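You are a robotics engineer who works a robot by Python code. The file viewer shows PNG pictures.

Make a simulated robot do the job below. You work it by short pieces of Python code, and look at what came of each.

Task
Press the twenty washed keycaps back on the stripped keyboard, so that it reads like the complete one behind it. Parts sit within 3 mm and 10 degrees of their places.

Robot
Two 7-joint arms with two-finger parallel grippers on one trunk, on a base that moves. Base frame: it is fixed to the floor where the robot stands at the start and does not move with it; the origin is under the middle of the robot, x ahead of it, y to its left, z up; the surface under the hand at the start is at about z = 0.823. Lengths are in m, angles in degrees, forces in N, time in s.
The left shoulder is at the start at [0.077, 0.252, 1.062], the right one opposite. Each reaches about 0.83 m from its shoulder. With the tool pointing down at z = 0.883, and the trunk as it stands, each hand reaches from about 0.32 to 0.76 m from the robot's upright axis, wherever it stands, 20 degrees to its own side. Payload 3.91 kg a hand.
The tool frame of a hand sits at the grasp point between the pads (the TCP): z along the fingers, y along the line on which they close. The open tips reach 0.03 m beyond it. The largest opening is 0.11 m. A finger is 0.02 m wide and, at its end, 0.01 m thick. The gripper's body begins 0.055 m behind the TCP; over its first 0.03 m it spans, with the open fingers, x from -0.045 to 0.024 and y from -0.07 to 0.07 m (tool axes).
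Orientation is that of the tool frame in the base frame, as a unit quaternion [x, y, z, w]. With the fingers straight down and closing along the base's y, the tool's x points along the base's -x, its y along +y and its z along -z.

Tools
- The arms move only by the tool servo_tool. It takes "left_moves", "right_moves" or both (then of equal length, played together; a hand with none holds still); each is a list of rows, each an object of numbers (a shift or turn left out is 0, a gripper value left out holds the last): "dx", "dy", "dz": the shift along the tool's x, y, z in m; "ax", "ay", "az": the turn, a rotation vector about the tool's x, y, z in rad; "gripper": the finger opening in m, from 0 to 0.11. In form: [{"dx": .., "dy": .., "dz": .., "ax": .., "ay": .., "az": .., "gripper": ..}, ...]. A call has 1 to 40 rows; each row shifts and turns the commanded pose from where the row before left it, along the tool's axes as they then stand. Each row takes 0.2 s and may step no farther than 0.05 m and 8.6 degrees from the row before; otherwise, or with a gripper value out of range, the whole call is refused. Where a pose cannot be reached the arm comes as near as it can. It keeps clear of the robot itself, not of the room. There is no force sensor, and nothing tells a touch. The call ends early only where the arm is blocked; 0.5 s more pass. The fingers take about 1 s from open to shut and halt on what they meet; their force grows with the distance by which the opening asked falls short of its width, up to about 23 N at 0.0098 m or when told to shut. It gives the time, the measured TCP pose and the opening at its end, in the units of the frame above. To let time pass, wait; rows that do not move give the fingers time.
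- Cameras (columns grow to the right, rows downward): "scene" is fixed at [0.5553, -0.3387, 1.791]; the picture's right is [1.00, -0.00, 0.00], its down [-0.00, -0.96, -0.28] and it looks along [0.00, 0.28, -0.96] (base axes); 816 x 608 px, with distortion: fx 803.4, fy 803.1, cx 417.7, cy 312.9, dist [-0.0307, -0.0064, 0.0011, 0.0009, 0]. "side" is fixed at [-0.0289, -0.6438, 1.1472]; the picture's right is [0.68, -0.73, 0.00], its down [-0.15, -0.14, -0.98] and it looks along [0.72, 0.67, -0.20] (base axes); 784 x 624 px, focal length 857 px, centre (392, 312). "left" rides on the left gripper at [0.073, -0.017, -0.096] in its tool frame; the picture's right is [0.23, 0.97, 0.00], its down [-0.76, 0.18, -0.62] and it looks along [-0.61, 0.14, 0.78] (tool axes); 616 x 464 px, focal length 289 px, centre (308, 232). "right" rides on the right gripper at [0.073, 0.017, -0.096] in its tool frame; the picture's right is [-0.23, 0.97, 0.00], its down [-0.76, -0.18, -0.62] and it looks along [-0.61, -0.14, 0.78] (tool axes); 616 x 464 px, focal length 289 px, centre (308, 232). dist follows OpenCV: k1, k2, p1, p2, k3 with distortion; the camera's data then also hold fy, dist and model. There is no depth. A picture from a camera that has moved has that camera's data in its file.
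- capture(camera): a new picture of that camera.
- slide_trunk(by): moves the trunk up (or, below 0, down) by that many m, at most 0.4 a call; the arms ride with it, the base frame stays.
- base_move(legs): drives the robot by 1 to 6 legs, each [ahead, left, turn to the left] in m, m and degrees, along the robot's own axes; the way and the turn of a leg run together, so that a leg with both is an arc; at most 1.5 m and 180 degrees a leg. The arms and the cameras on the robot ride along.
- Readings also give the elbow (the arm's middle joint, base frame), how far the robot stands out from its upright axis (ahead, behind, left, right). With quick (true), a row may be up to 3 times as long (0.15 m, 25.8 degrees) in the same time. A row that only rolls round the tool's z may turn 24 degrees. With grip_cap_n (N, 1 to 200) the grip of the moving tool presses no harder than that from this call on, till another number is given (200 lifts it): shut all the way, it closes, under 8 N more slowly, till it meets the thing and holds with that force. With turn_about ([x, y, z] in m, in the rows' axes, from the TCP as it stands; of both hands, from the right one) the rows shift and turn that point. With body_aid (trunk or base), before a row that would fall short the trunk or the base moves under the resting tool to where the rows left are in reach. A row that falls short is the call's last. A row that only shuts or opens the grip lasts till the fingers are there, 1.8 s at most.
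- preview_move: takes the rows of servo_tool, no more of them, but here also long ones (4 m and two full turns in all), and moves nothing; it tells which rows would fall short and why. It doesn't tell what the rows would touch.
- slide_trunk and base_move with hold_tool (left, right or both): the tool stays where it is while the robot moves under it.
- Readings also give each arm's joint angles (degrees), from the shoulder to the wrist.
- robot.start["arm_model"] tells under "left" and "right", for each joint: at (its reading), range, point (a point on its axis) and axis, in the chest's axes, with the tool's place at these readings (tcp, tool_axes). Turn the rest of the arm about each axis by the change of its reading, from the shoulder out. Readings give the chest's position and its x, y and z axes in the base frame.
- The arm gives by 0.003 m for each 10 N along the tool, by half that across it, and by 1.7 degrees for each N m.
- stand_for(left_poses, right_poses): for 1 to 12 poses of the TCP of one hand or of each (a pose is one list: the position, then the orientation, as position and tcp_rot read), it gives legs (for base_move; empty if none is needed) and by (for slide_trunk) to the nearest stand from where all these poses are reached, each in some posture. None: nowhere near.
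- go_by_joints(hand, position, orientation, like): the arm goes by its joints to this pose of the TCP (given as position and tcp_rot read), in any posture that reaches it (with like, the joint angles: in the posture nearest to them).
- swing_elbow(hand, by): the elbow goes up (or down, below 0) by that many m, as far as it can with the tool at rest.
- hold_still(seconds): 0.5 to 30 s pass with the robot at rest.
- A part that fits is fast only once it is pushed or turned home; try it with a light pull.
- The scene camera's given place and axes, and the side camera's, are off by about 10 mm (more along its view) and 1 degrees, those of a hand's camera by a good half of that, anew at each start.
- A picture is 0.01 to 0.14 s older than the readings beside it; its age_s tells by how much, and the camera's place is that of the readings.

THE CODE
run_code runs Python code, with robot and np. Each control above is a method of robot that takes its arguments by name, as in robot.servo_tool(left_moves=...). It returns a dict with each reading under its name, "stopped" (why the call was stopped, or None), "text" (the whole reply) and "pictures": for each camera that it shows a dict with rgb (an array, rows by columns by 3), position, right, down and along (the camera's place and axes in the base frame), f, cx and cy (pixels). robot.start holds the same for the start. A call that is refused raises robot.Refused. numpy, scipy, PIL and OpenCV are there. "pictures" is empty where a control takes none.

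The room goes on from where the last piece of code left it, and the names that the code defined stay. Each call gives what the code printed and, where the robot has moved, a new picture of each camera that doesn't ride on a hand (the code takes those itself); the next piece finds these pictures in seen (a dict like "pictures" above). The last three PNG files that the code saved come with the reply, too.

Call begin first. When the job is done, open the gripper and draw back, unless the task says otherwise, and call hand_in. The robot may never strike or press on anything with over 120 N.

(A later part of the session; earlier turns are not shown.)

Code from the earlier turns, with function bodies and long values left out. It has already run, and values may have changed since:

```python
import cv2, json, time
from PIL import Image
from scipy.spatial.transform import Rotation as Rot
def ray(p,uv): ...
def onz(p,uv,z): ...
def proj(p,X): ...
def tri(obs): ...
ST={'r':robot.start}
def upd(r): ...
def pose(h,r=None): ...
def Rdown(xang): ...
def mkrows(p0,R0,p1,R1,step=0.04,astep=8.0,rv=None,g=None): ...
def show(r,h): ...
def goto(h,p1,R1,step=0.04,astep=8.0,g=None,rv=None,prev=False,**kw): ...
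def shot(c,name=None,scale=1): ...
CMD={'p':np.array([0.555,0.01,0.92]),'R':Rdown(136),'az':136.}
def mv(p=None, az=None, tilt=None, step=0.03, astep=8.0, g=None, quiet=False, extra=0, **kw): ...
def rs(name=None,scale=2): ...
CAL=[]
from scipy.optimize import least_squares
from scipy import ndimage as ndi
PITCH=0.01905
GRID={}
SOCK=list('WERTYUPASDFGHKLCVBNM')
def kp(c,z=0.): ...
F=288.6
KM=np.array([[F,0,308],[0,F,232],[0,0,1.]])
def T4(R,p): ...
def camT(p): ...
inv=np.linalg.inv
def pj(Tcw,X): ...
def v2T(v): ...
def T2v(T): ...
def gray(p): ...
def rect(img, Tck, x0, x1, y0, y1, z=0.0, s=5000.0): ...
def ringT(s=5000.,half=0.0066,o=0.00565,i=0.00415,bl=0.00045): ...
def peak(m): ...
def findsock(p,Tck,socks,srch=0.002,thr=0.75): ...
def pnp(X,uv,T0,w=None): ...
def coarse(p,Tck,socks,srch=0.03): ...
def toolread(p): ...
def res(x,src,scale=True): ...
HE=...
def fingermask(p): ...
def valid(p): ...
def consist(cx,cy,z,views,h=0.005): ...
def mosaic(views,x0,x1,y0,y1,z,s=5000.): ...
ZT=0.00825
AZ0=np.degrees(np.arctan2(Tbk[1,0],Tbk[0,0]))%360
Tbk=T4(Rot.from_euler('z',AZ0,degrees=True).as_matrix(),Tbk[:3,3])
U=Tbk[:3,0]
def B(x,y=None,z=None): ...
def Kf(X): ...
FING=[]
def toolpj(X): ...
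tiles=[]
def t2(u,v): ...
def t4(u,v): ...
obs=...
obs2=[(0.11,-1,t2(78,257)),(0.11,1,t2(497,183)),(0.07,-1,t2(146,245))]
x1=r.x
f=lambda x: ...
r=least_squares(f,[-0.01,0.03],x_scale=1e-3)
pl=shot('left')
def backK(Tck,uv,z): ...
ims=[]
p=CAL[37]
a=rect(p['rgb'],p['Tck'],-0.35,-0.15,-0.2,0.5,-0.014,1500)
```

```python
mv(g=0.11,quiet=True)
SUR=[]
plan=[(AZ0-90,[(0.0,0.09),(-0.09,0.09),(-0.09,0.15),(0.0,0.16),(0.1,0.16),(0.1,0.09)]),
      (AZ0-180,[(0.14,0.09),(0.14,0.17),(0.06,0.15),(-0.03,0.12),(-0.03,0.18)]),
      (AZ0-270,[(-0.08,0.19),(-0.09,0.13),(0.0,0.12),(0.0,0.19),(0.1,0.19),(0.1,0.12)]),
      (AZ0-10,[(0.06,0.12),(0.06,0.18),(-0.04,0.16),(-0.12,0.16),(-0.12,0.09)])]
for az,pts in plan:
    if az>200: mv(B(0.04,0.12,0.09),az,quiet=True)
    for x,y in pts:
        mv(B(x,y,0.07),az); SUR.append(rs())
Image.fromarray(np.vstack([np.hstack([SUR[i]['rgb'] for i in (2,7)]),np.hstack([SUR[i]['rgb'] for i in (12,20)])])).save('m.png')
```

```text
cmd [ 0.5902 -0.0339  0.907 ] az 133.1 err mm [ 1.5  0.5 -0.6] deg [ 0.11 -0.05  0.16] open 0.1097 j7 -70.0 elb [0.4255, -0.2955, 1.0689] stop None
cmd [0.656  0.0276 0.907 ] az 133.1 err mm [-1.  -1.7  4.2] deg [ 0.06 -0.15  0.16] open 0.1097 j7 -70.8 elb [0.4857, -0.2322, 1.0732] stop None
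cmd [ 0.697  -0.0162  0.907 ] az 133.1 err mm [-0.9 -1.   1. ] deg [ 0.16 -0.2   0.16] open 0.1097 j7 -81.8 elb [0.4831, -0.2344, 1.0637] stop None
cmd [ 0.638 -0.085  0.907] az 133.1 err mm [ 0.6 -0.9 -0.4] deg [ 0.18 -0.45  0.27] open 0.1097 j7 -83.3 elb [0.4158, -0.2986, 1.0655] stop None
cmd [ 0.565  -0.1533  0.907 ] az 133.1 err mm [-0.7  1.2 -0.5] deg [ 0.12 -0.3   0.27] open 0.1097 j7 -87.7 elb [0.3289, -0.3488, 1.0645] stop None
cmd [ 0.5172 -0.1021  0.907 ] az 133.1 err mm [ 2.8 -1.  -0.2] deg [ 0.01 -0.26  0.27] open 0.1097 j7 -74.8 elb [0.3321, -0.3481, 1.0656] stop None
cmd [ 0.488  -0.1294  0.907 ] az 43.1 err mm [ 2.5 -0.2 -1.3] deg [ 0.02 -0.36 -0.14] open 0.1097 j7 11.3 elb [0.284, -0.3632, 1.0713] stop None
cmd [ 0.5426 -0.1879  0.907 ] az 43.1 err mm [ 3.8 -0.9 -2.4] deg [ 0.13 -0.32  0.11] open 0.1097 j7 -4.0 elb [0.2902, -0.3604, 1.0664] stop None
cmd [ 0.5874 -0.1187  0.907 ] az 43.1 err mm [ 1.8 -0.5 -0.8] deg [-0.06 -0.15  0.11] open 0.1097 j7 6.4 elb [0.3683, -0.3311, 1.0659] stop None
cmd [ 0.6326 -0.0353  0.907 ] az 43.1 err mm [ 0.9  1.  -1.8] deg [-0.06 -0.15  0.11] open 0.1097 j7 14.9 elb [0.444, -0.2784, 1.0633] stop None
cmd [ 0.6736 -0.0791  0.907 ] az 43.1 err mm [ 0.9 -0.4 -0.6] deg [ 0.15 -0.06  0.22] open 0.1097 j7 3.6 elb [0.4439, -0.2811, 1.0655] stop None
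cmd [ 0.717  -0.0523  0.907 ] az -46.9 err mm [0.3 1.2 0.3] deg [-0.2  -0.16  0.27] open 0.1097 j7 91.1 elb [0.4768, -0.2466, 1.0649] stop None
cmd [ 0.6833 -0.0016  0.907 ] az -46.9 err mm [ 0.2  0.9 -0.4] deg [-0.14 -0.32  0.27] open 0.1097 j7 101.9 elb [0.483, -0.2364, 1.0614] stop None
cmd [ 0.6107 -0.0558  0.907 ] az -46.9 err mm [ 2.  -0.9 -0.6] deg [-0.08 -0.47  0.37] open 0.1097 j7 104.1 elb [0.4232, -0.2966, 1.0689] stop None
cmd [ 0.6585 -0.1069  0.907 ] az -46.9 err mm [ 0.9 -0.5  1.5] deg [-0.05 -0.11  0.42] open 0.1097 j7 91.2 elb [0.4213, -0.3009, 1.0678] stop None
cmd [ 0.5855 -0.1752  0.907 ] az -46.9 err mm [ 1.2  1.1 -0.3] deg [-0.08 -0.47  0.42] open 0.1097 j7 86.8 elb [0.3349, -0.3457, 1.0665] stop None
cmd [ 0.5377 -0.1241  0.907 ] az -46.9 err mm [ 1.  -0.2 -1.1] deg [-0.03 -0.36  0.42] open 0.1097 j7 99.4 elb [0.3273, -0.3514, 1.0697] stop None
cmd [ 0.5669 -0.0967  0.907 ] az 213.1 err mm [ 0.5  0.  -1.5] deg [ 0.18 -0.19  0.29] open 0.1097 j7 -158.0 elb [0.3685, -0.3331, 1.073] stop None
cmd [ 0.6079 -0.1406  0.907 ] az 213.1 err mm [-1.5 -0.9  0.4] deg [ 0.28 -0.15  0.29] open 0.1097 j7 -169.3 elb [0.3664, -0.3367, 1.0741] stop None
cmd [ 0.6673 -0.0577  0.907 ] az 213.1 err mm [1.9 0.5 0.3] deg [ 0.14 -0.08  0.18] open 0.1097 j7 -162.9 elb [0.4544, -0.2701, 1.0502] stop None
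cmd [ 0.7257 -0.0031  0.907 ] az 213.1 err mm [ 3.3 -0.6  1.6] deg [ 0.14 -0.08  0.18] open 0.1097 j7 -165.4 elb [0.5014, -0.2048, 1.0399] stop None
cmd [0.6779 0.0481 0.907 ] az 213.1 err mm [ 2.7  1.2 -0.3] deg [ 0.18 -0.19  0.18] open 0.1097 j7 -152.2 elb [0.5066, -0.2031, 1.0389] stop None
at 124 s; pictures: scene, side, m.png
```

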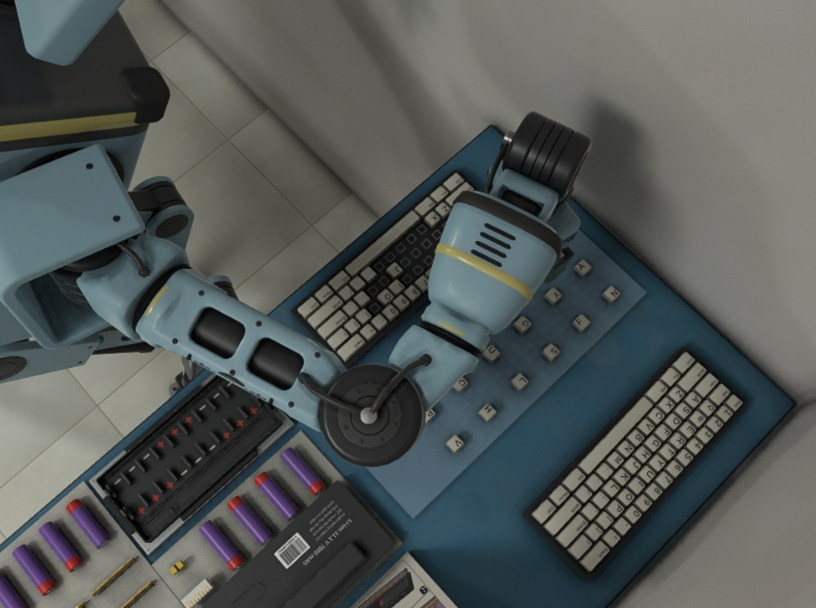

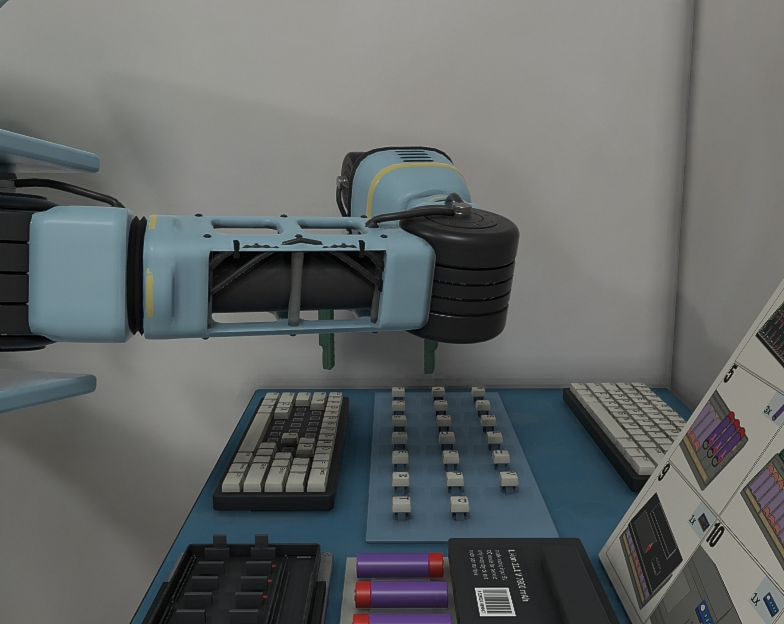

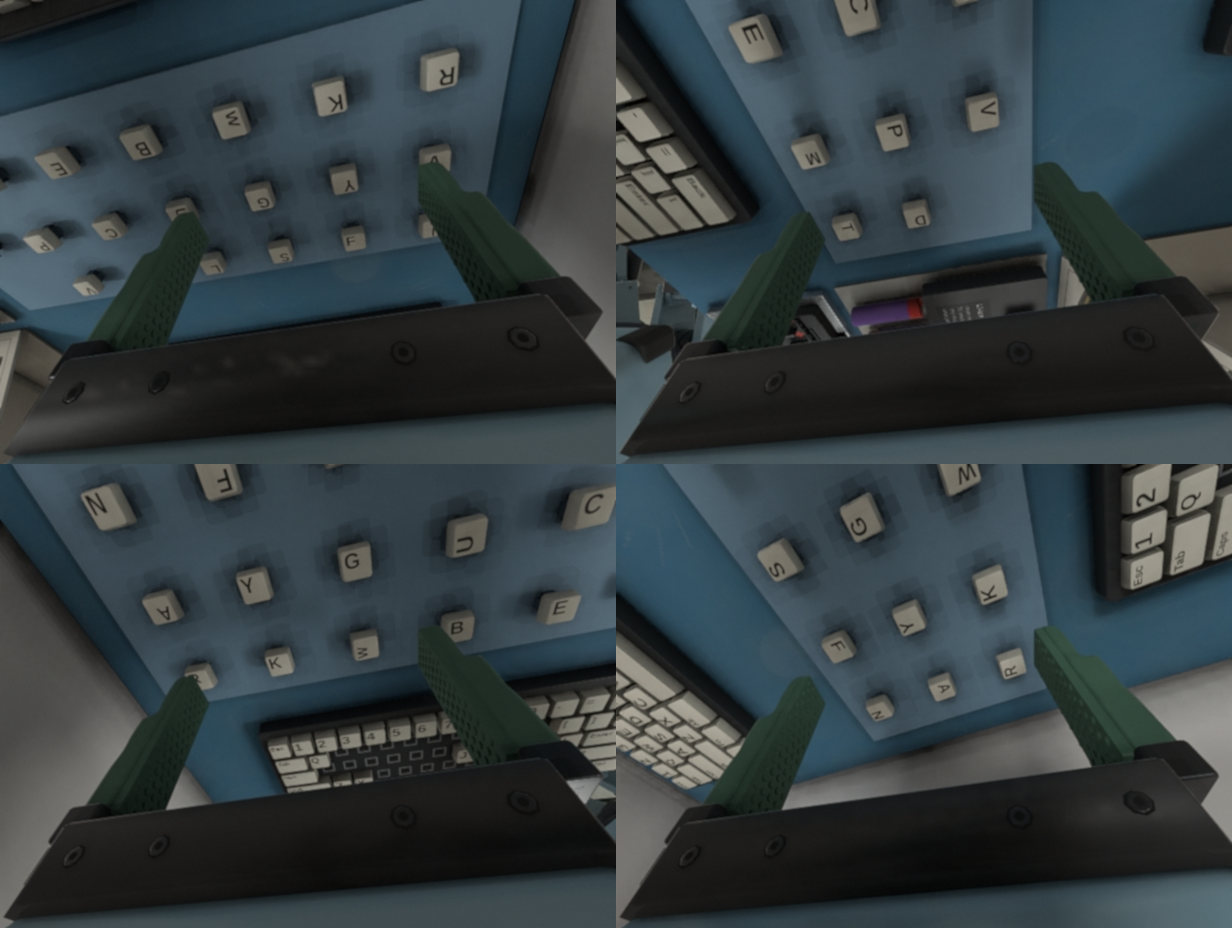

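```python
LM={}
def mktpl(X,h,views,minres=0.0):
    A=[];W=[]
    for p in views:
        T=p['Tck']; c=T[:3,:3]@X+T[:3,3]
        if c[2]<0.03: continue
        if rect(valid(p),T,X[0]-h,X[0]+h,X[1]-h,X[1]+h,X[2],2000).min()<0.9: continue
        a=rect(gray(p),T,X[0]-h,X[0]+h,X[1]-h,X[1]+h,X[2]); a=a-a.mean()
        cz=inv(T)[2,3]-X[2]; res_=cz/c[2]**3   # pixels per area
        A.append(a/np.linalg.norm(a)); W.append(res_**2)
    if not A: return None
    return np.average(A,0,W).astype(np.float32)
keys={}
for i,c in enumerate('1234567890'): keys['k'+c]=(1.5+i,2)
for c in 'QIOJZX': keys['k'+c]=GRID[c]
keys.update(kEsc=(0.5,2),kTab=(0.5,1),kCaps=(0.5,0),kShL=(0.5,-1),kCtL=(0.5,-2),kFn=(1.75,-2),kAlL=(3.0,-2),kAlR=(11.5,-2),kMenu=(13.0,-2),kCtR=(14.25,-2),kShR=(12.75,-1),kEnt=(13.25,0),kBack=(13.5,2),kLB=(12,1),kRB=(13,1),kEq=(12.5,2),kSl=(11.75,-1),kSemi=(11.25,0))
for n,(gx,gy) in keys.items():
    X=np.array([(gx-7.5)*PITCH,gy*PITCH,ZT]); LM[n]=dict(X=X,h=0.0068,t=mktpl(X,0.0068,CAL),on=True)
def predT(p): return inv(toolread(p)@HE)@Tbk
def match(p,T,names,srch=0.002,thr=0.8):
    out={}; g=gray(p); ok=valid(p); s=5000.
    for n in names:
        L=LM[n]; X=L['X']; h=L['h']
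        if (T[:3,:3]@X+T[:3,3])[2]<0.03: continue
        uv=pj(T,X+np.array([[a,b,0] for a in(-h,h) for b in(-h,h)]))
        if uv.min()<1 or uv[:,0].max()>614 or uv[:,1].max()>462: continue
        if rect(ok,T,X[0]-h,X[0]+h,X[1]-h,X[1]+h,X[2],1000).min()<0.9: continue
        H=h+srch
        pk=peak(cv2.matchTemplate(rect(g,T,X[0]-H,X[0]+H,X[1]-H,X[1]+H,X[2]),L['t'],cv2.TM_CCOEFF_NORMED))
        if pk is None or pk[2]<thr: continue
        out[n]=(pj(T,X+[pk[0]/s,-pk[1]/s,0])[0],pk[2])
    return out
for p in CAL[::3]:
    d=match(p,p['Tck'],list(LM),0.001); e=np.array([np.linalg.norm(pj(p['Tck'],LM[n]['X'])[0]-d[n][0]) for n in d])
    print(len(d),np.median(e).round(2),e.max().round(2),end=' | ')
for p in SUR: p['Tck']=predT(p)
ZC=0.0038
im=mosaic(SUR,-0.19,0.19,0.07,0.23,ZC,4000)
Image.fromarray(np.clip(im*1.4,0,255).astype(np.uint8)).save('m.png')
```

```text
29 0.08 0.31 | 22 0.11 0.51 | 22 0.09 0.37 | 21 0.09 0.49 | 29 0.07 0.23 | 23 0.06 0.21 | 32 0.07 0.28 | 27 0.08 0.29 | 17 0.08 0.36 | 17 0.08 0.22 | 28 0.1 0.28 | 23 0.07 0.25 | 22 0.06 0.21 |
at 124 s; pictures: m.png
```

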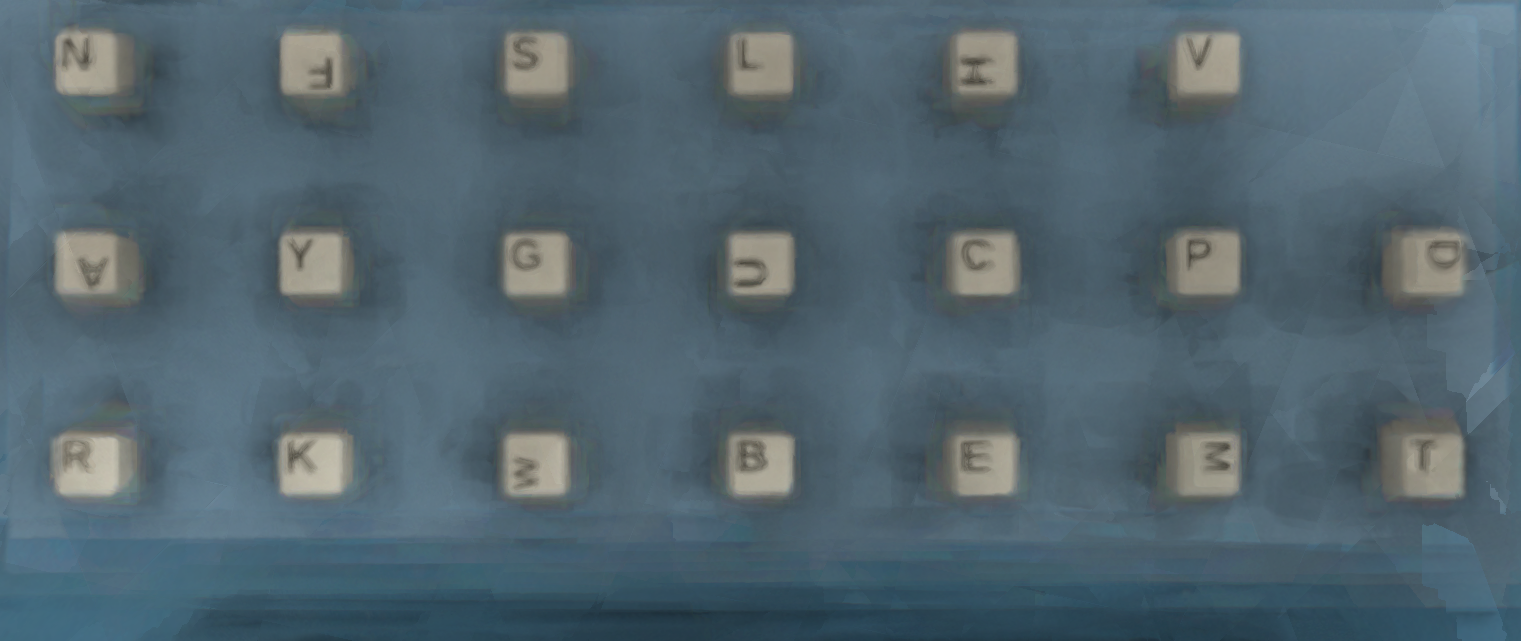

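```python
RACK={}
for j,row in enumerate(('RKWBEMT','AYGUCPD','NFSLHV')):
    for i,c in enumerate(row): RACK[c]=np.array([-0.168+0.056*i,0.1135+0.05*j,ZC])
ROT={c:0 for c in RACK}; ROT.update(F=180,A=180,W=90,U=90,H=90,M=-90,D=-90)
def bestview(X,views,h=0.0068):
    best=None
    for p in views:
        T=p['Tck']; c=T[:3,:3]@X+T[:3,3]
        if c[2]<0.03 or rect(valid(p),T,X[0]-h,X[0]+h,X[1]-h,X[1]+h,X[2],2000).min()<0.9: continue
        r_=(inv(T)[2,3]-X[2])/c[2]**3
        if best is None or r_>best[0]: best=(r_,p)
    return best[1]
for c,X in RACK.items(): LM['r'+c]=dict(X=X.copy(),h=0.0068,t=mktpl(X,0.0068,[bestview(X,SUR)]),on=True)
from scipy.sparse import lil_matrix
def BA(views,free,srch,thr=0.75):
    obs=[]
    for vi,p in enumerate(views):
        d=match(p,p['Tck'],[n for n in LM if LM[n]['on']],srch,thr)
        for n,(uv,s) in d.items():
            c=p['Tck'][:3,:3]@LM[n]['X']+p['Tck'][:3,3]
            if c[2]<0.27: obs.append((vi,n,None,uv,1.0))
        for c,(uv,s) in findsock(p,p['Tck'],SOCK,min(srch,0.002)).items(): obs.append((vi,None,kp(c),uv,2.0))
    nv=len(views); fi={n:i for i,n in enumerate(free)}
    T0=[p['Tck'] for p in views]; TP=[predT(p) for p in views]
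    vi=np.array([o[0] for o in obs]); li=np.array([fi.get(o[1],-1) for o in obs]); X0=np.array([LM[o[1]]['X'] if o[1] else o[2] for o in obs]); UV=np.array([o[3] for o in obs]); w=np.array([o[4] for o in obs])
    def f(x):
        Ts=np.array([v2T(x[6*i:6*i+6])@T0[i] for i in range(nv)]); dX=np.vstack([x[6*nv:].reshape(-1,3),np.zeros(3)])
        c=np.einsum('nij,nj->ni',Ts[vi,:3,:3],X0+dX[li])+Ts[vi,:3,3]
        e=((c[:,:2]/c[:,2:]*F+[308,232])-UV)*w[:,None]/0.1
        pr=[]
        for i in range(nv):
            D=HE@TP[i]@inv(Ts[i])@inv(HE); v=T2v(D); pr.append(np.r_[v[:3]/0.0025,v[3:]/0.0006])
        return np.r_[e.ravel(),np.ravel(pr)]
    n=6*nv+3*len(free); Sp=lil_matrix((2*len(obs)+6*nv,n),dtype=int)
    for k in range(len(obs)):
        Sp[2*k:2*k+2,6*vi[k]:6*vi[k]+6]=1
        if li[k]>=0: Sp[2*k:2*k+2,6*nv+3*li[k]:6*nv+3*li[k]+3]=1
    for i in range(nv): Sp[2*len(obs)+6*i:2*len(obs)+6*i+6,6*i:6*i+6]=1
    r=least_squares(f,np.zeros(n),jac_sparsity=Sp,loss='soft_l1',x_scale='jac',max_nfev=40)
    for i,p in enumerate(views): p['Tck']=v2T(r.x[6*i:6*i+6])@T0[i]
    for n_,i in fi.items(): LM[n_]['X']=LM[n_]['X']+r.x[6*nv+3*i:6*nv+3*i+3]
    e=np.linalg.norm(f(r.x)[:2*len(obs)].reshape(-1,2),axis=1)*0.1/w
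    print(len(obs),'median px',np.median(e).round(3),'rack',np.median(e[li>=0]).round(3),'90%',np.percentile(e[li>=0],90).round(3))
free=['r'+c for c in RACK]; t0=time.time()
VIEWS=SUR+CAL[::2]
for srch in (0.003,0.0015,0.001):
    BA(VIEWS,free,srch)
    for n in free: LM[n]['t']=mktpl(LM[n]['X'],0.0068,SUR)
print(time.time()-t0)
for n in free: print(n,(LM[n]['X']*1000).round(2))
```

```text
1280 median px 0.061 rack 0.078 90% 0.191
1289 median px 0.064 rack 0.083 90% 0.183
1290 median px 0.061 rack 0.079 90% 0.185
19.88142967224121
rR [-168.21  114.17    4.08]
rK [-111.78  113.43    4.05]
rW [-56.15 113.33   4.03]
rB [  1.05 114.09   4.03]
rE [ 56.73 114.59   4.08]
rM [111.8  114.21   4.04]
rT [169.3  113.87   3.96]
rA [-167.51  164.21    4.18]
rY [-111.83  164.26    4.14]
rG [-56.78 163.26   4.06]
rU [ -0.69 163.94   4.1 ]
rC [ 56.2  164.38   4.15]
rP [111.92 164.36   4.12]
rD [168.7  163.83   4.02]
rN [-167.57  213.96    4.22]
rF [-111.48  214.26    4.3 ]
rS [-56.72 213.68   4.12]
rL [ -0.62 213.78   4.02]
rH [ 55.32 214.33   4.07]
rV [112.39 213.24   3.91]
at 124 s; pictures: none, as the robot has not moved
```

```python
def edgepts(a,b,h,n=7,fr=0.68):
    # returns list of (point, tangent, face index, level) in the cap frame (origin: centre of the top)
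    out=[]
    for k,(nx,ny) in enumerate(((1,0),(0,1),(-1,0),(0,-1))):
        N=np.array([nx,ny,0.]);Tg=np.array([-ny,nx,0.])
        for s in np.linspace(-fr,fr,n):
            out.append((k,0,s)); out.append((k,1,s))
    return out
NN=np.array([(1,0,0),(0,1,0),(-1,0,0),(0,-1,0)],float); TG=np.array([(0,1,0),(-1,0,0),(0,-1,0),(1,0,0)],float)
def cappt(k,lev,s,a,b,h):
    w=np.where(lev==0,a,b)[:,None]
    return NN[k]*w+TG[k]*s[:,None]*w-np.array([0,0,1.])*(lev*h)[:,None]
def findedges(p,Tcc,a,b,h,rng=2.0,chan=None,usemask=True):
    # Tcc: cap frame in camera frame. finds image edges near the model edges
    E=np.array(edgepts(a,b,h)); k=E[:,0].astype(int); lev=E[:,1].astype(int); s=E[:,2]
    cam=inv(Tcc)[:3,3]; X=cappt(k,lev,s,a,b,h)
    fn=NN[k]*h+np.array([0,0,b-a]); fn/=np.linalg.norm(fn,axis=1)[:,None]
    vd=cam-X; vd/=np.linalg.norm(vd,axis=1)[:,None]; facing=(fn*vd).sum(1)
    keep=((lev==0)&((facing<0.0)|(facing>0.25)))|((lev==1)&(facing>0.25))
    k,lev,s,X,facing=k[keep],lev[keep],s[keep],X[keep],facing[keep]
    uv=pj(Tcc,X); t=pj(Tcc,X+TG[k]*1e-4)-uv; t/=np.linalg.norm(t,axis=1)[:,None]; n=np.c_[t[:,1],-t[:,0]]
    sg=np.sign(((pj(Tcc,X+NN[k]*1e-4)-uv)*n).sum(1)); n*=sg[:,None]
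    img=p['rgb'][...,0].astype(np.float32) if chan is None else chan
    o=np.arange(-rng-1,rng+1.01,0.25); prof=0
    for tt in (-1,0,1):
        P=uv[:,None]+n[:,None]*o[None,:,None]+t[:,None]*tt
        prof=prof+ndi.map_coordinates(img,[P[...,1],P[...,0]],order=3,mode='nearest',prefilter=False)/3
    g=-(prof[:,4:]-prof[:,:-4]); oo=o[2:-2]
    i=np.argmax(g[:,2:-2],1)+2; ar=np.arange(len(i)); den=g[ar,i-1]-2*g[ar,i]+g[ar,i+1]
    off=oo[i]+0.25*0.5*(g[ar,i-1]-g[ar,i+1])/np.where(den<0,den,-1e-6); st=g[ar,i]
    ok=(st>2.5)&(i>2)&(i<g.shape[1]-3)&(uv[:,0]>4)&(uv[:,0]<611)&(uv[:,1]>4)&(uv[:,1]<459)
    if usemask: ok&=ndi.map_coordinates(valid(p),[uv[:,1],uv[:,0]],order=0,mode='nearest')>0.5
    return dict(k=k[ok],lev=lev[ok],s=s[ok],uv=(uv+n*off[:,None])[ok],n=n[ok],st=st[ok],sil=((lev==0)&(facing<0))[ok])
A_,B_,H_=0.00785,0.009,0.008
def capT(x): return T4(Rot.from_rotvec([0,0,x[3]]).as_matrix(),x[:3])
CAPP={}; out=[]
for c in RACK:
    x=np.r_[LM['r'+c]['X'],0,A_,A_,B_]
    x[:2]=RACK[c][:2]+[0,0.0003]
    for rng in (2.5,1.5,1.5):
        ob=[]
        for p in SUR:
            Tcc=p['Tck']@capT(x)
            if not 0.03<Tcc[2,3]<0.2: continue
            e=findedges(p,Tcc,A_,B_,H_,rng)
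            if len(e['k']): ob.append((p,e))
        def f(y):
            xx=np.r_[y[:2],x[2],y[2:]]
            return np.concatenate([((pj(p['Tck']@capT(xx),cappt(e['k'],e['lev'],e['s'],np.where(e['sil'],xx[4],xx[5]),xx[6],H_))-e['uv'])*e['n']).sum(1) for p,e in ob])
        r=least_squares(f,np.r_[x[:2],x[3:]],loss='cauchy',f_scale=0.25,x_scale=[1e-3,1e-3,.1,1e-3,1e-3,1e-3]); x=np.r_[r.x[:2],x[2],r.x[2:]]
    CAPP[c]=x[:4].copy()
    print(c,len(ob),(x[:3]*1000).round(2),'yaw %.2f'%np.degrees(x[3]),(x[4:]*1000).round(2),'res',np.median(abs(r.fun)).round(2))
tiles=[]
for c in RACK:
    X=CAPP[c]; vs=[p for p in SUR if 0.03<(p['Tck']@capT(X))[2,3]<0.19]
    a=np.clip(mosaic(vs,X[0]-0.011,X[0]+0.011,X[1]-0.011,X[1]+0.011,X[2],10000)*1.4,0,255).astype(np.uint8); tiles.append(a)
tiles.append(tiles[0]*0)
Image.fromarray(np.vstack([np.hstack(tiles[i:i+7]) for i in (14,7,0)])).save('m.png')
```

```text
R 5 [-168.51  114.36    4.08] yaw -0.02 [7.4  7.71 8.36] res 0.13
K 10 [-112.35  114.38    4.05] yaw 0.17 [7.4  7.71 8.41] res 0.09
W 13 [-56.15 114.37   4.03] yaw 0.28 [7.44 7.67 8.44] res 0.12
B 12 [ -0.02 114.44   4.03] yaw 0.10 [7.44 7.66 8.45] res 0.16
E 12 [ 56.17 114.45   4.08] yaw 0.10 [7.41 7.67 8.48] res 0.14
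M 10 [112.35 114.41   4.04] yaw 0.31 [7.46 7.59 8.47] res 0.13
T 7 [168.64 114.4    3.96] yaw -0.20 [7.48 7.69 8.49] res 0.11
A 5 [-168.46  164.38    4.18] yaw 0.19 [7.41 7.78 8.42] res 0.12
Y 8 [-112.31  164.48    4.14] yaw 0.11 [7.43 7.66 8.42] res 0.1
G 14 [-56.14 164.51   4.06] yaw 0.27 [7.45 7.67 8.44] res 0.12
U 13 [ -0.06 164.52   4.1 ] yaw 0.21 [7.47 7.64 8.46] res 0.13
C 12 [ 56.18 164.56   4.15] yaw 0.24 [7.39 7.68 8.51] res 0.11
P 10 [112.31 164.6    4.12] yaw 0.11 [7.43 7.63 8.49] res 0.16
D 8 [168.66 164.59   4.02] yaw 0.35 [7.43 7.64 8.52] res 0.16
N 4 [-168.44  214.49    4.22] yaw 0.24 [7.33 7.76 8.43] res 0.09
F 8 [-112.29  214.54    4.3 ] yaw 0.09 [7.39 7.71 8.49] res 0.14
S 11 [-56.18 214.63   4.12] yaw 0.10 [7.4  7.67 8.47] res 0.12
L 8 [  0.01 214.7    4.02] yaw 0.25 [7.48 7.59 8.41] res 0.11
H 8 [ 56.12 214.7    4.07] yaw 0.31 [7.41 7.62 8.44] res 0.11
V 7 [112.34 214.75   3.91] yaw 0.17 [7.49 7.54 8.41] res 0.11
at 124 s; pictures: m.png
```

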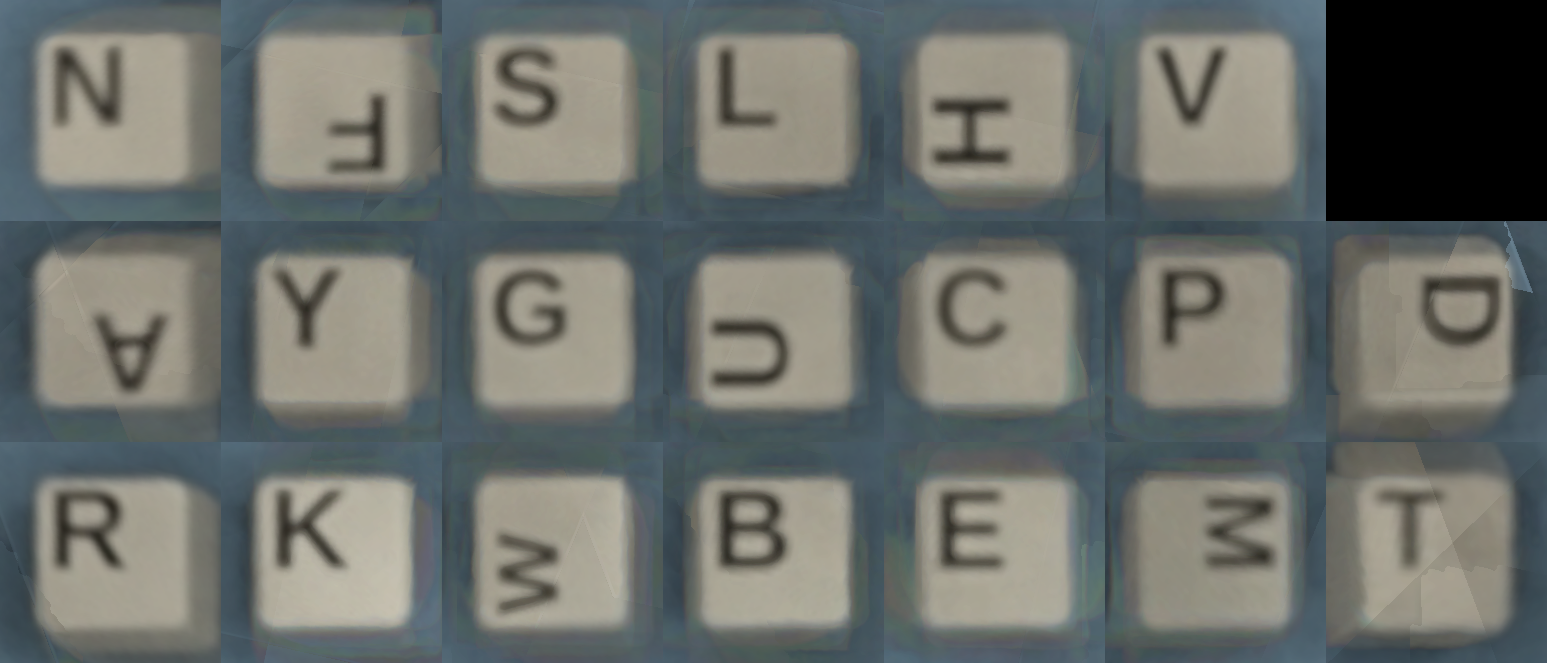

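```python
sf=19.0/19.05; PITCH=0.019; ZT*=sf
for L in LM.values(): L['X']=L['X']*sf
for c in CAPP: CAPP[c][:3]*=sf
for p in CAL+SUR: p['Tck']=p['Tck'].copy(); p['Tck'][:3,3]*=sf
# re-solve mount with all views
ALLV=CAL+SUR
def res2(x):
    He=HE@v2T(x[:6]); Tb=Tbk@v2T(x[6:12]); out=[]
    for p in ALLV:
        Tt=Tb@inv(p['Tck'])@inv(He); A=toolread(p)
        out.append(np.r_[(Tt[:3,3]-A[:3,3])*1000,np.degrees(Rot.from_matrix(Tt[:3,:3]@A[:3,:3].T).as_rotvec())*4])
    return np.array(out)
r=least_squares(lambda x:res2(x).ravel(),np.zeros(12),loss='soft_l1',x_scale=0.01); print(np.degrees(r.x[:3]),r.x[3:6]*1000,np.degrees(r.x[6:9]),r.x[9:]*1000,res2(r.x).std(0))
HEold=HE.copy(); HE=HE@v2T(r.x[:6]); Tbk=Tbk@v2T(r.x[6:12]); AZ0=np.degrees(np.arctan2(Tbk[1,0],Tbk[0,0]))%360
Tbk=T4(Rot.from_euler('z',AZ0,degrees=True).as_matrix(),Tbk[:3,3]); U=Tbk[:3,0]; V=Tbk[:3,1]
print(HE[:3,3],Tbk[:3,3],AZ0)
f=lambda x:np.concatenate([toolpj([x[0],x[1]+s*(o/2+x[3]),x[2]])[0]-uv for o,s,uv in obs])
r=least_squares(f,[0.01,0,0.03,0],x_scale=1e-3); print('tip',r.x*1000)
OPEN_SOCK=set(SOCK)
def locate(p,verbose=False):
    TP=predT(p); T=TP
    for srch in (0.003,0.001):
        d=match(p,T,[n for n in LM if LM[n]['on']],srch,0.8); sk=findsock(p,T,OPEN_SOCK,srch,0.8)
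        X=np.array([LM[n]['X'] for n in d]+[kp(c) for c in sk]).reshape(-1,3); UV=np.array([d[n][0] for n in d]+[sk[c][0] for c in sk]).reshape(-1,2)
        w=np.array([1.0*LM[n].get('w',1) for n in d]+[1.6]*len(sk))
        def f(v):
            Ti=v2T(v)@T; D=T2v(HE@TP@inv(Ti)@inv(HE))
            return np.r_[((pj(Ti,X)-UV)*w[:,None]/0.1).ravel(),D[:3]/0.002,D[3:]/0.0006]
        r=least_squares(f,np.zeros(6),loss='soft_l1',x_scale=[1,1,1,.2,.2,.2]); T=v2T(r.x)@T
    p['Tck']=T; p['Tkt']=inv(T)@inv(HE); p['nlm']=len(X); e=np.linalg.norm(pj(T,X)-UV,axis=1) if len(X) else np.zeros(1); p['res']=np.median(e)
    p['used']=list(d)+list(sk)
    return p['Tkt']
def Rk(q):  # upright tool in keyboard frame, q = tool-x direction in degrees from the keyboard's x
    return Rdown(q)
def tipinfo(p,q,zt=0.0277):
    T=p['Tkt']; tip=T[:3,:3]@[0,0,zt]+T[:3,3]; er=np.degrees(Rot.from_matrix(T[:3,:3]@Rk(q).T).as_rotvec()); return tip,er
G=CAPP['G'][:3]
mv(B(G+[0,0,0.07]),AZ0-90,g=0.03,quiet=True)
tgt=G+[0,0,0.0277+0.012]
mv(B(tgt),step=0.015)
for d in ([0,0,0],[0.3,0,0],[0.3,0,0],[-0.3,0,0],[-0.3,0,0],[0,0.3,0],[0,0.3,0],[0,-0.3,0],[0,-0.3,0],[0,0,-1],[0,0,-1],[0,0,-4],[0,0,6]):
    mv(CMD['p']+Tbk[:3,:3]@np.array(d)/1000,quiet=True)
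    p=rs(); locate(p); tip,er=tipinfo(p,-90)
    print(d,'cmd',((Kf(CMD['p'])-G)*1000-[0,0,27.7]).round(2),'seen',((tip-G)*1000).round(2),er.round(2),p['nlm'],round(p['res'],2),'read',((Kf(p['tp'])-G)*1000-[0,0,27.7]).round(1))
rs('a',2)
```

```text
[-0.0236 -0.0553 -0.0334] [ 0.1687 -0.2629  0.5202] [-0.0437 -0.0142 -0.0059] [-0.0909  0.0877  0.0732] [0.4853 0.4666 0.8434 0.5581 0.487  0.536 ]
[ 0.0771  0.0194 -0.0943] [0.5289 0.0319 0.837 ] 223.0571316033987
tip [ 9.4766  0.1835 28.1768  0.9813]
cmd [ 0.6819 -0.0498  0.8808] az 133.1 err mm [ 1.8 -1.  -0.2] deg [-0.14 -0.32  0.43] open 0.0298 j7 -84.0 elb [0.4605, -0.2617, 1.0454] stop None
[0, 0, 0] cmd [-0.  0. 12.] seen [-0.79  1.73 12.67] [0.35 0.08 0.39] 15 0.06 read [-0.6  1.9 11.9]
[0.3, 0, 0] cmd [ 0.3  0.  12. ] seen [-0.73  1.75 12.73] [0.35 0.07 0.39] 15 0.07 read [-0.5  2.  12. ]
[0.3, 0, 0] cmd [ 0.6 -0.  12. ] seen [-0.72  1.78 12.78] [0.34 0.08 0.39] 15 0.07 read [-0.5  2.  12. ]
[-0.3, 0, 0] cmd [ 0.3  0.  12. ] seen [-0.3   1.25 12.19] [0.34 0.09 0.41] 15 0.08 read [-1.2  0.9 11.8]
[-0.3, 0, 0] cmd [-0.  0. 12.] seen [-0.67  1.79 12.75] [0.33 0.06 0.37] 15 0.09 read [-1.4  0.  12.5]
[0, 0.3, 0] cmd [-0.   0.3 12. ] seen [-0.92  0.79 12.23] [0.36 0.07 0.41] 14 0.05 read [-1.3 -0.1 12.4]
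[0, 0.3, 0] cmd [ 0.   0.6 12. ] seen [-0.91  0.76 12.2 ] [0.36 0.07 0.41] 14 0.05 read [-1.3 -0.1 12.3]
[0, -0.3, 0] cmd [-0.   0.3 12. ] seen [-0.14  0.1  11.22] [0.36 0.06 0.41] 15 0.07 read [ 0.6 -0.1 11.6]
[0, -0.3, 0] cmd [-0.  0. 12.] seen [-0.53  0.41 11.72] [0.34 0.07 0.39] 15 0.05 read [ 0.3  0.1 12.1]
[0, 0, -1] cmd [-0.  0. 11.] seen [-0.62  0.38 10.7 ] [0.36 0.07 0.4 ] 14 0.07 read [-0.3  0.6 11.7]
[0, 0, -1] cmd [-0.  0. 10.] seen [-0.69  0.36  9.08] [0.35 0.06 0.4 ] 14 0.06 read [0.1 0.3 8.5]
[0, 0, -4] cmd [-0.  0.  6.] seen [-0.95  0.81  5.38] [0.36 0.04 0.38] 14 0.06 read [-2.1  1.3  5.2]
[0, 0, 6] cmd [-0.  0. 12.] seen [-0.74  0.36 10.99] [0.36 0.13 0.4 ] 14 0.06 read [-2.  -0.2 11.3]
at 133 s; pictures: scene, side, a.png
```

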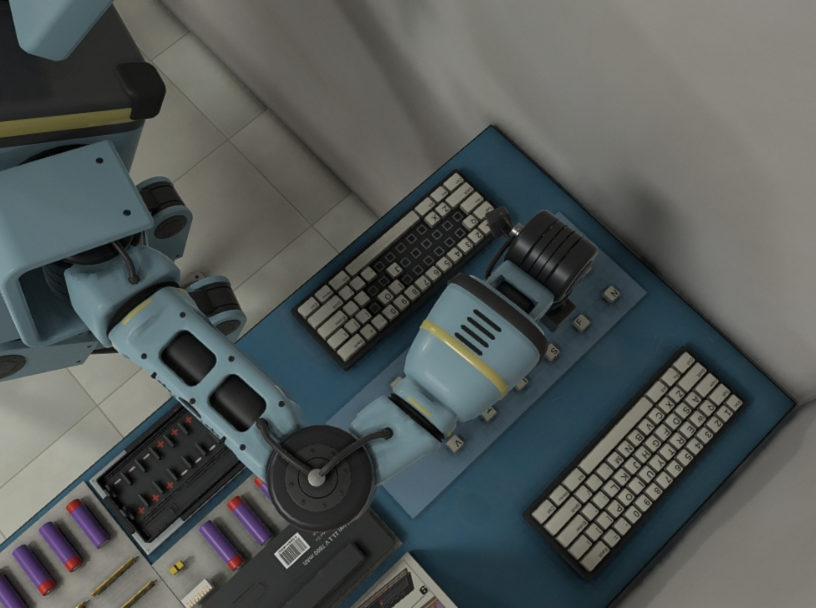

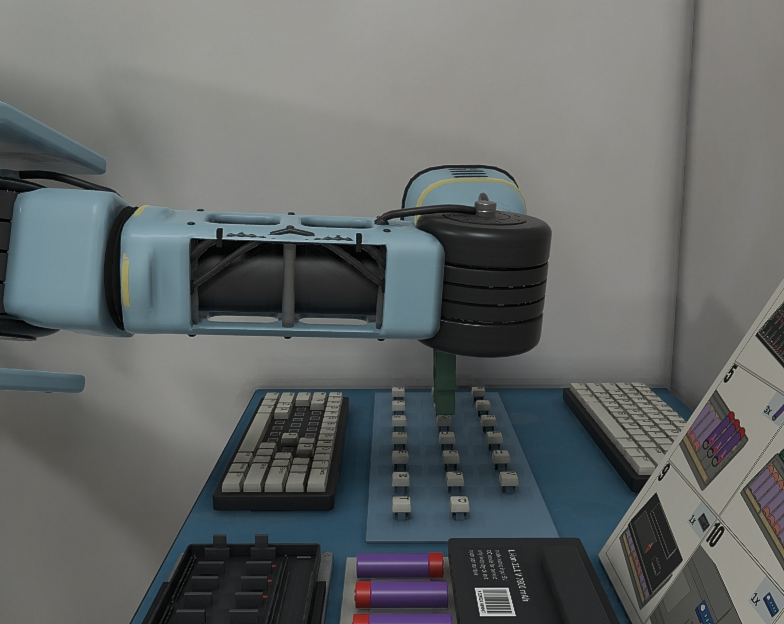

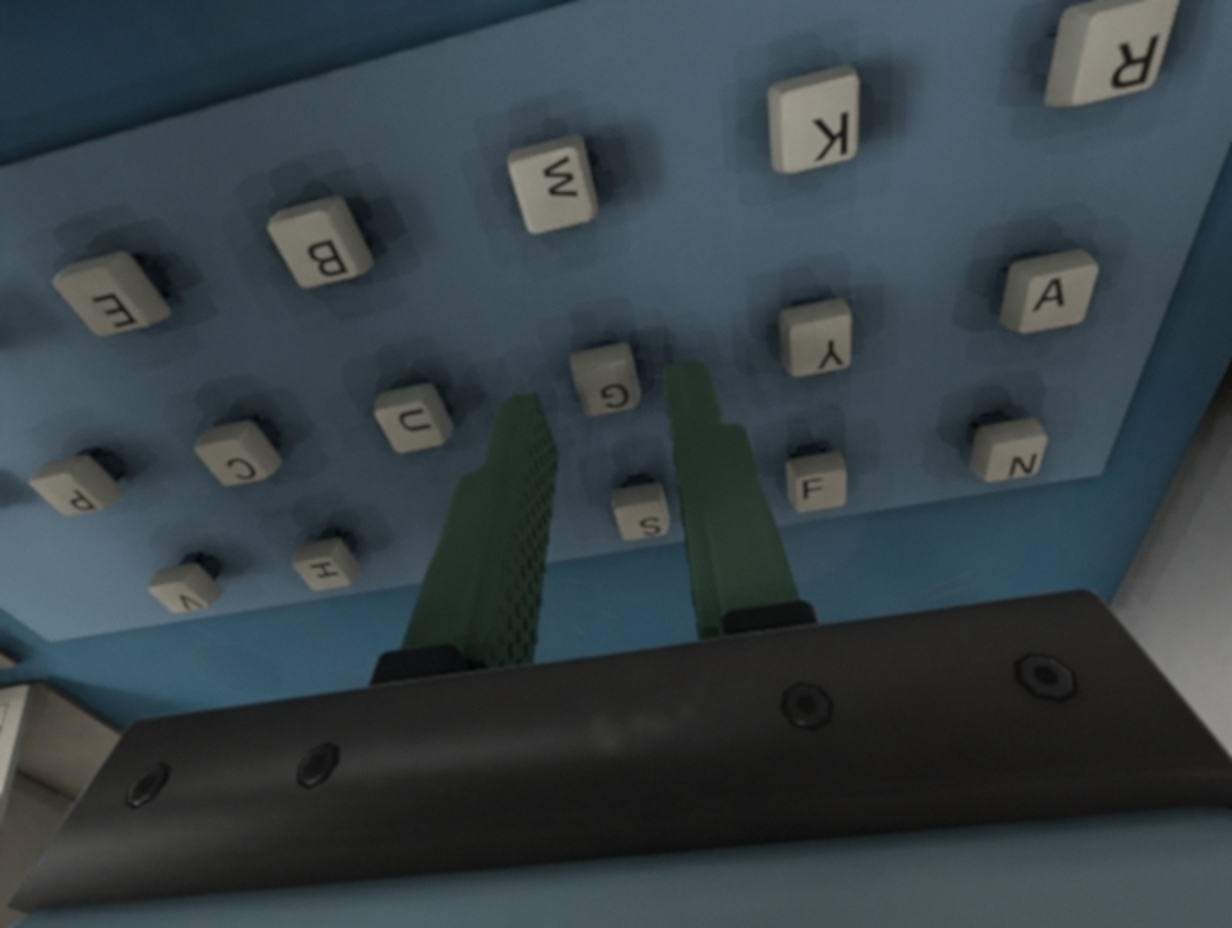

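```python
TIP=0.0282
def look(q,ref,lab=''):
    p=rs(); locate(p); tip,er=tipinfo(p,q,TIP); c=(Kf(CMD['p'])-ref)*1000-[0,0,TIP*1000]; s=(tip-ref)*1000
    print(lab,'cmd',c.round(2),'seen',s.round(2),'diff',(s-c).round(2),er.round(2),'t',ST['r']['t'],ST['r']['right_joint angles'],ST['r']['chest position']); return p
look(-90,G,'start')
upd(robot.hold_still(seconds=1)); look(-90,G,'hold')
for i in range(3): mv(quiet=True); look(-90,G,'zero')
for d in ([2,0,0],[2,0,0],[-2,0,0],[-2,0,0],[0,2,0],[0,2,0],[0,-2,0],[0,-2,0]):
    mv(CMD['p']+Tbk[:3,:3]@np.array(d)/1000,quiet=True); look(-90,G,str(d))
    upd(robot.hold_still(seconds=1)); look(-90,G,'   hold')
```

```text
start cmd [-0.   0.  11.5] seen [-0.74  0.36 10.49] diff [-0.74  0.36 -1.01] [0.36 0.13 0.4 ] t 133.3 [104.4, 78.5, -68.1, 98.3, -93.2, 94.9, -83.8] [0.0748, 0.1734, 1.074]
hold cmd [-0.   0.  11.5] seen [-0.98  0.53 10.59] diff [-0.98  0.53 -0.91] [0.34 0.06 0.4 ] t 134.3 [104.4, 78.4, -68.1, 98.3, -93.2, 94.9, -83.8] [0.0749, 0.1734, 1.074]
zero cmd [-0.   0.  11.5] seen [-0.98  0.52 10.57] diff [-0.98  0.52 -0.93] [0.35 0.06 0.4 ] t 134.5 [104.4, 78.4, -68.1, 98.3, -93.2, 94.9, -83.8] [0.0749, 0.1734, 1.074]
zero cmd [-0.   0.  11.5] seen [-0.98  0.52 10.58] diff [-0.98  0.52 -0.92] [0.35 0.06 0.4 ] t 134.8 [104.4, 78.4, -68.1, 98.3, -93.2, 94.9, -83.8] [0.0749, 0.1734, 1.074]
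zero cmd [-0.   0.  11.5] seen [-0.97  0.54 10.6 ] diff [-0.97  0.54 -0.9 ] [0.35 0.06 0.4 ] t 135.1 [104.4, 78.4, -68.1, 98.3, -93.2, 94.9, -83.8] [0.0749, 0.1734, 1.074]
[2, 0, 0] cmd [ 2.   0.  11.5] seen [ 1.19  0.7  10.64] diff [-0.81  0.7  -0.86] [0.35 0.06 0.38] t 135.7 [104.3, 78.9, -68.0, 98.7, -93.1, 94.8, -83.8] [0.0749, 0.1734, 1.074]
   hold cmd [ 2.   0.  11.5] seen [ 1.2   0.63 10.63] diff [-0.8   0.63 -0.87] [0.34 0.07 0.39] t 136.7 [104.3, 78.8, -68.0, 98.7, -93.1, 94.8, -83.8] [0.0749, 0.1734, 1.074]
[2, 0, 0] cmd [ 4.   0.  11.5] seen [ 2.43  0.9  10.61] diff [-1.57  0.9  -0.89] [0.34 0.06 0.39] t 137.2 [104.2, 79.1, -68.0, 98.9, -93.0, 94.8, -83.8] [0.0749, 0.1733, 1.074]
   hold cmd [ 4.   0.  11.5] seen [ 2.63  0.67 10.62] diff [-1.37  0.67 -0.88] [0.33 0.07 0.39] t 138.2 [104.2, 79.1, -68.0, 98.9, -93.0, 94.8, -83.8] [0.0749, 0.1734, 1.074]
[-2, 0, 0] cmd [ 2.   0.  11.5] seen [ 0.75  0.49 11.61] diff [-1.25  0.49  0.11] [0.34 0.08 0.41] t 138.9 [104.4, 78.7, -67.9, 98.6, -93.1, 95.0, -83.8] [0.0749, 0.1734, 1.074]
   hold cmd [ 2.   0.  11.5] seen [ 0.47  0.49 11.07] diff [-1.53  0.49 -0.43] [0.35 0.05 0.39] t 139.9 [104.3, 78.7, -67.9, 98.6, -93.1, 94.9, -83.8] [0.0749, 0.1734, 1.074]
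[-2, 0, 0] cmd [-0.   0.  11.5] seen [-1.    0.3  10.97] diff [-1.    0.3  -0.53] [0.34 0.05 0.4 ] t 140.4 [104.4, 78.4, -67.9, 98.3, -93.2, 95.0, -83.7] [0.075, 0.1734, 1.074]
   hold cmd [-0.   0.  11.5] seen [-1.23  0.11 11.07] diff [-1.23  0.11 -0.43] [0.35 0.07 0.4 ] t 141.4 [104.4, 78.4, -67.9, 98.3, -93.2, 95.0, -83.7] [0.0749, 0.1734, 1.074]
[0, 2, 0] cmd [-0.   2.  11.5] seen [-1.22  2.36 11.07] diff [-1.22  0.36 -0.43] [0.34 0.07 0.36] t 141.9 [104.3, 78.4, -67.9, 97.9, -93.2, 95.0, -84.1] [0.0749, 0.1734, 1.074]
   hold cmd [-0.   2.  11.5] seen [-1.23  2.34 11.03] diff [-1.23  0.34 -0.47] [0.35 0.07 0.39] t 142.9 [104.3, 78.4, -67.9, 97.9, -93.2, 95.0, -84.1] [0.0749, 0.1734, 1.074]
[0, 2, 0] cmd [-0.   4.  11.5] seen [-1.34  4.46 11.83] diff [-1.34  0.46  0.33] [0.33 0.09 0.4 ] t 143.7 [104.4, 78.4, -67.8, 97.5, -93.2, 95.1, -84.5] [0.0749, 0.1734, 1.074]
   hold cmd [-0.   4.  11.5] seen [-1.17  4.4  11.43] diff [-1.17  0.4  -0.07] [0.36 0.06 0.39] t 144.7 [104.3, 78.4, -67.8, 97.5, -93.2, 95.1, -84.5] [0.0749, 0.1734, 1.074]
[0, -2, 0] cmd [-0.   2.  11.5] seen [-1.19  3.39 11.47] diff [-1.19  1.39 -0.03] [0.36 0.08 0.39] t 145.2 [104.3, 78.4, -67.8, 97.8, -93.2, 95.1, -84.2] [0.0749, 0.1734, 1.074]
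   hold cmd [-0.   2.  11.5] seen [-1.09  3.02 11.41] diff [-1.09  1.02 -0.09] [0.36 0.06 0.39] t 146.2 [104.3, 78.4, -67.8, 97.8, -93.2, 95.1, -84.2] [0.0749, 0.1734, 1.074]
[0, -2, 0] cmd [-0.   0.  11.5] seen [-1.14  2.05 11.46] diff [-1.14  2.05 -0.04] [0.37 0.07 0.4 ] t 146.7 [104.3, 78.4, -67.7, 98.1, -93.2, 95.1, -84.0] [0.0749, 0.1734, 1.074]
   hold cmd [-0.   0.  11.5] seen [-1.04  1.6  11.39] diff [-1.04  1.6  -0.11] [0.35 0.06 0.39] t 147.7 [104.3, 78.4, -67.7, 98.1, -93.2, 95.1, -84.0] [0.0749, 0.1734, 1.074]
at 148 s; pictures: scene, side
```

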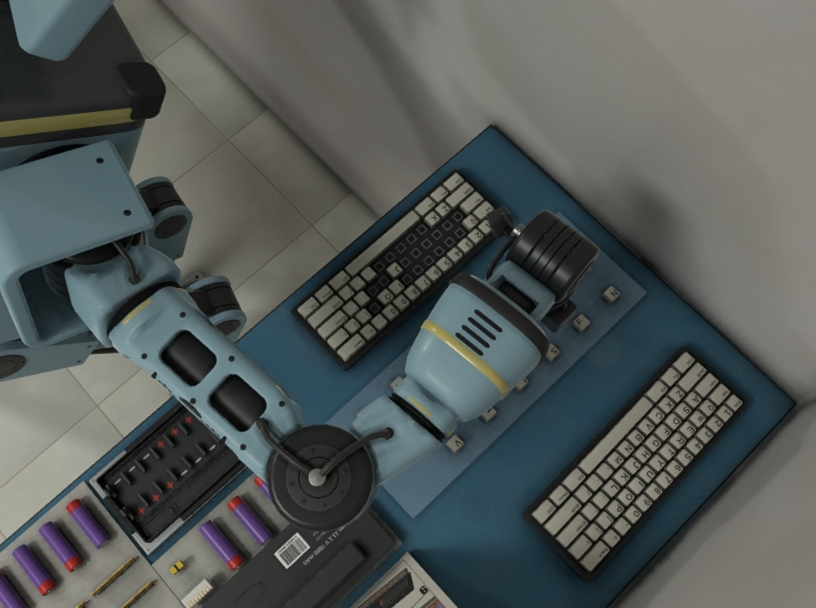

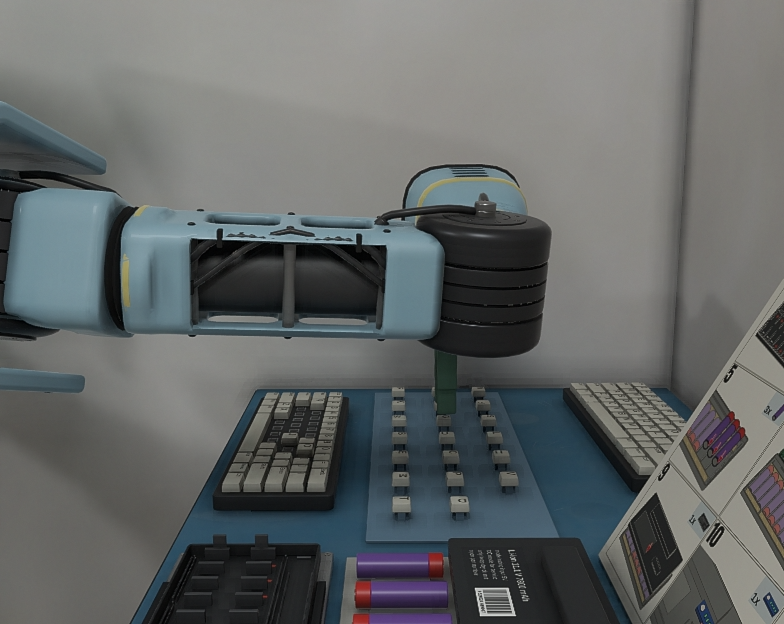

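```python
def settle(s=0.8): upd(robot.hold_still(seconds=s))
def errnow(q):
    p=rs(); locate(p); return (p['Tkt'][:3,3]-Kf(CMD['p']))*1000
rng=np.random.default_rng(0)
mv(B(G+[0,0,TIP+0.016]),quiet=True); settle(); e0=errnow(-90)
for sz,nrow in ((0.1,1),(0.3,1),(1,1),(4,1),(4,6)):
    D=[]
    for i in range(8):
        if i%2==0: d=rng.normal(size=3); d*=sz/np.linalg.norm(d)
        else: d=-d
        mv(CMD['p']+Tbk[:3,:3]@d/1000,quiet=True,step=sz/1000/nrow+1e-7); settle(); e=errnow(-90); D.append(e-e0); e0=e
    D=np.array(D); print(sz,nrow,'rms change',np.sqrt((D**2).mean(0)).round(2),'norms',np.linalg.norm(D,axis=1).round(2),'err',e.round(2))
```

```text
0.1 1 rms change [0.3  0.22 0.65] norms [0.09 0.1  1.07 0.12 1.08 1.47 0.04 0.1 ] err [-0.35  0.71 -0.51]
0.3 1 rms change [0.46 0.36 0.47] norms [0.31 1.28 0.96 0.99 0.75 0.27 0.3  0.31] err [-0.38  0.63 -0.47]
1 1 rms change [0.73 0.53 0.69] norms [0.87 0.88 1.57 0.64 1.33 1.35 0.84 1.27] err [-0.27  0.77 -0.8 ]
4 1 rms change [0.42 0.29 0.44] norms [0.56 1.15 0.48 0.2  0.81 0.82 0.46 0.47] err [-0.42  0.66 -0.45]
4 6 rms change [0.59 0.59 0.55] norms [0.66 0.81 0.54 0.62 1.53 1.09 0.72 1.49] err [-1.35 -0.17 -0.33]
at 207 s; pictures: scene, side
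```

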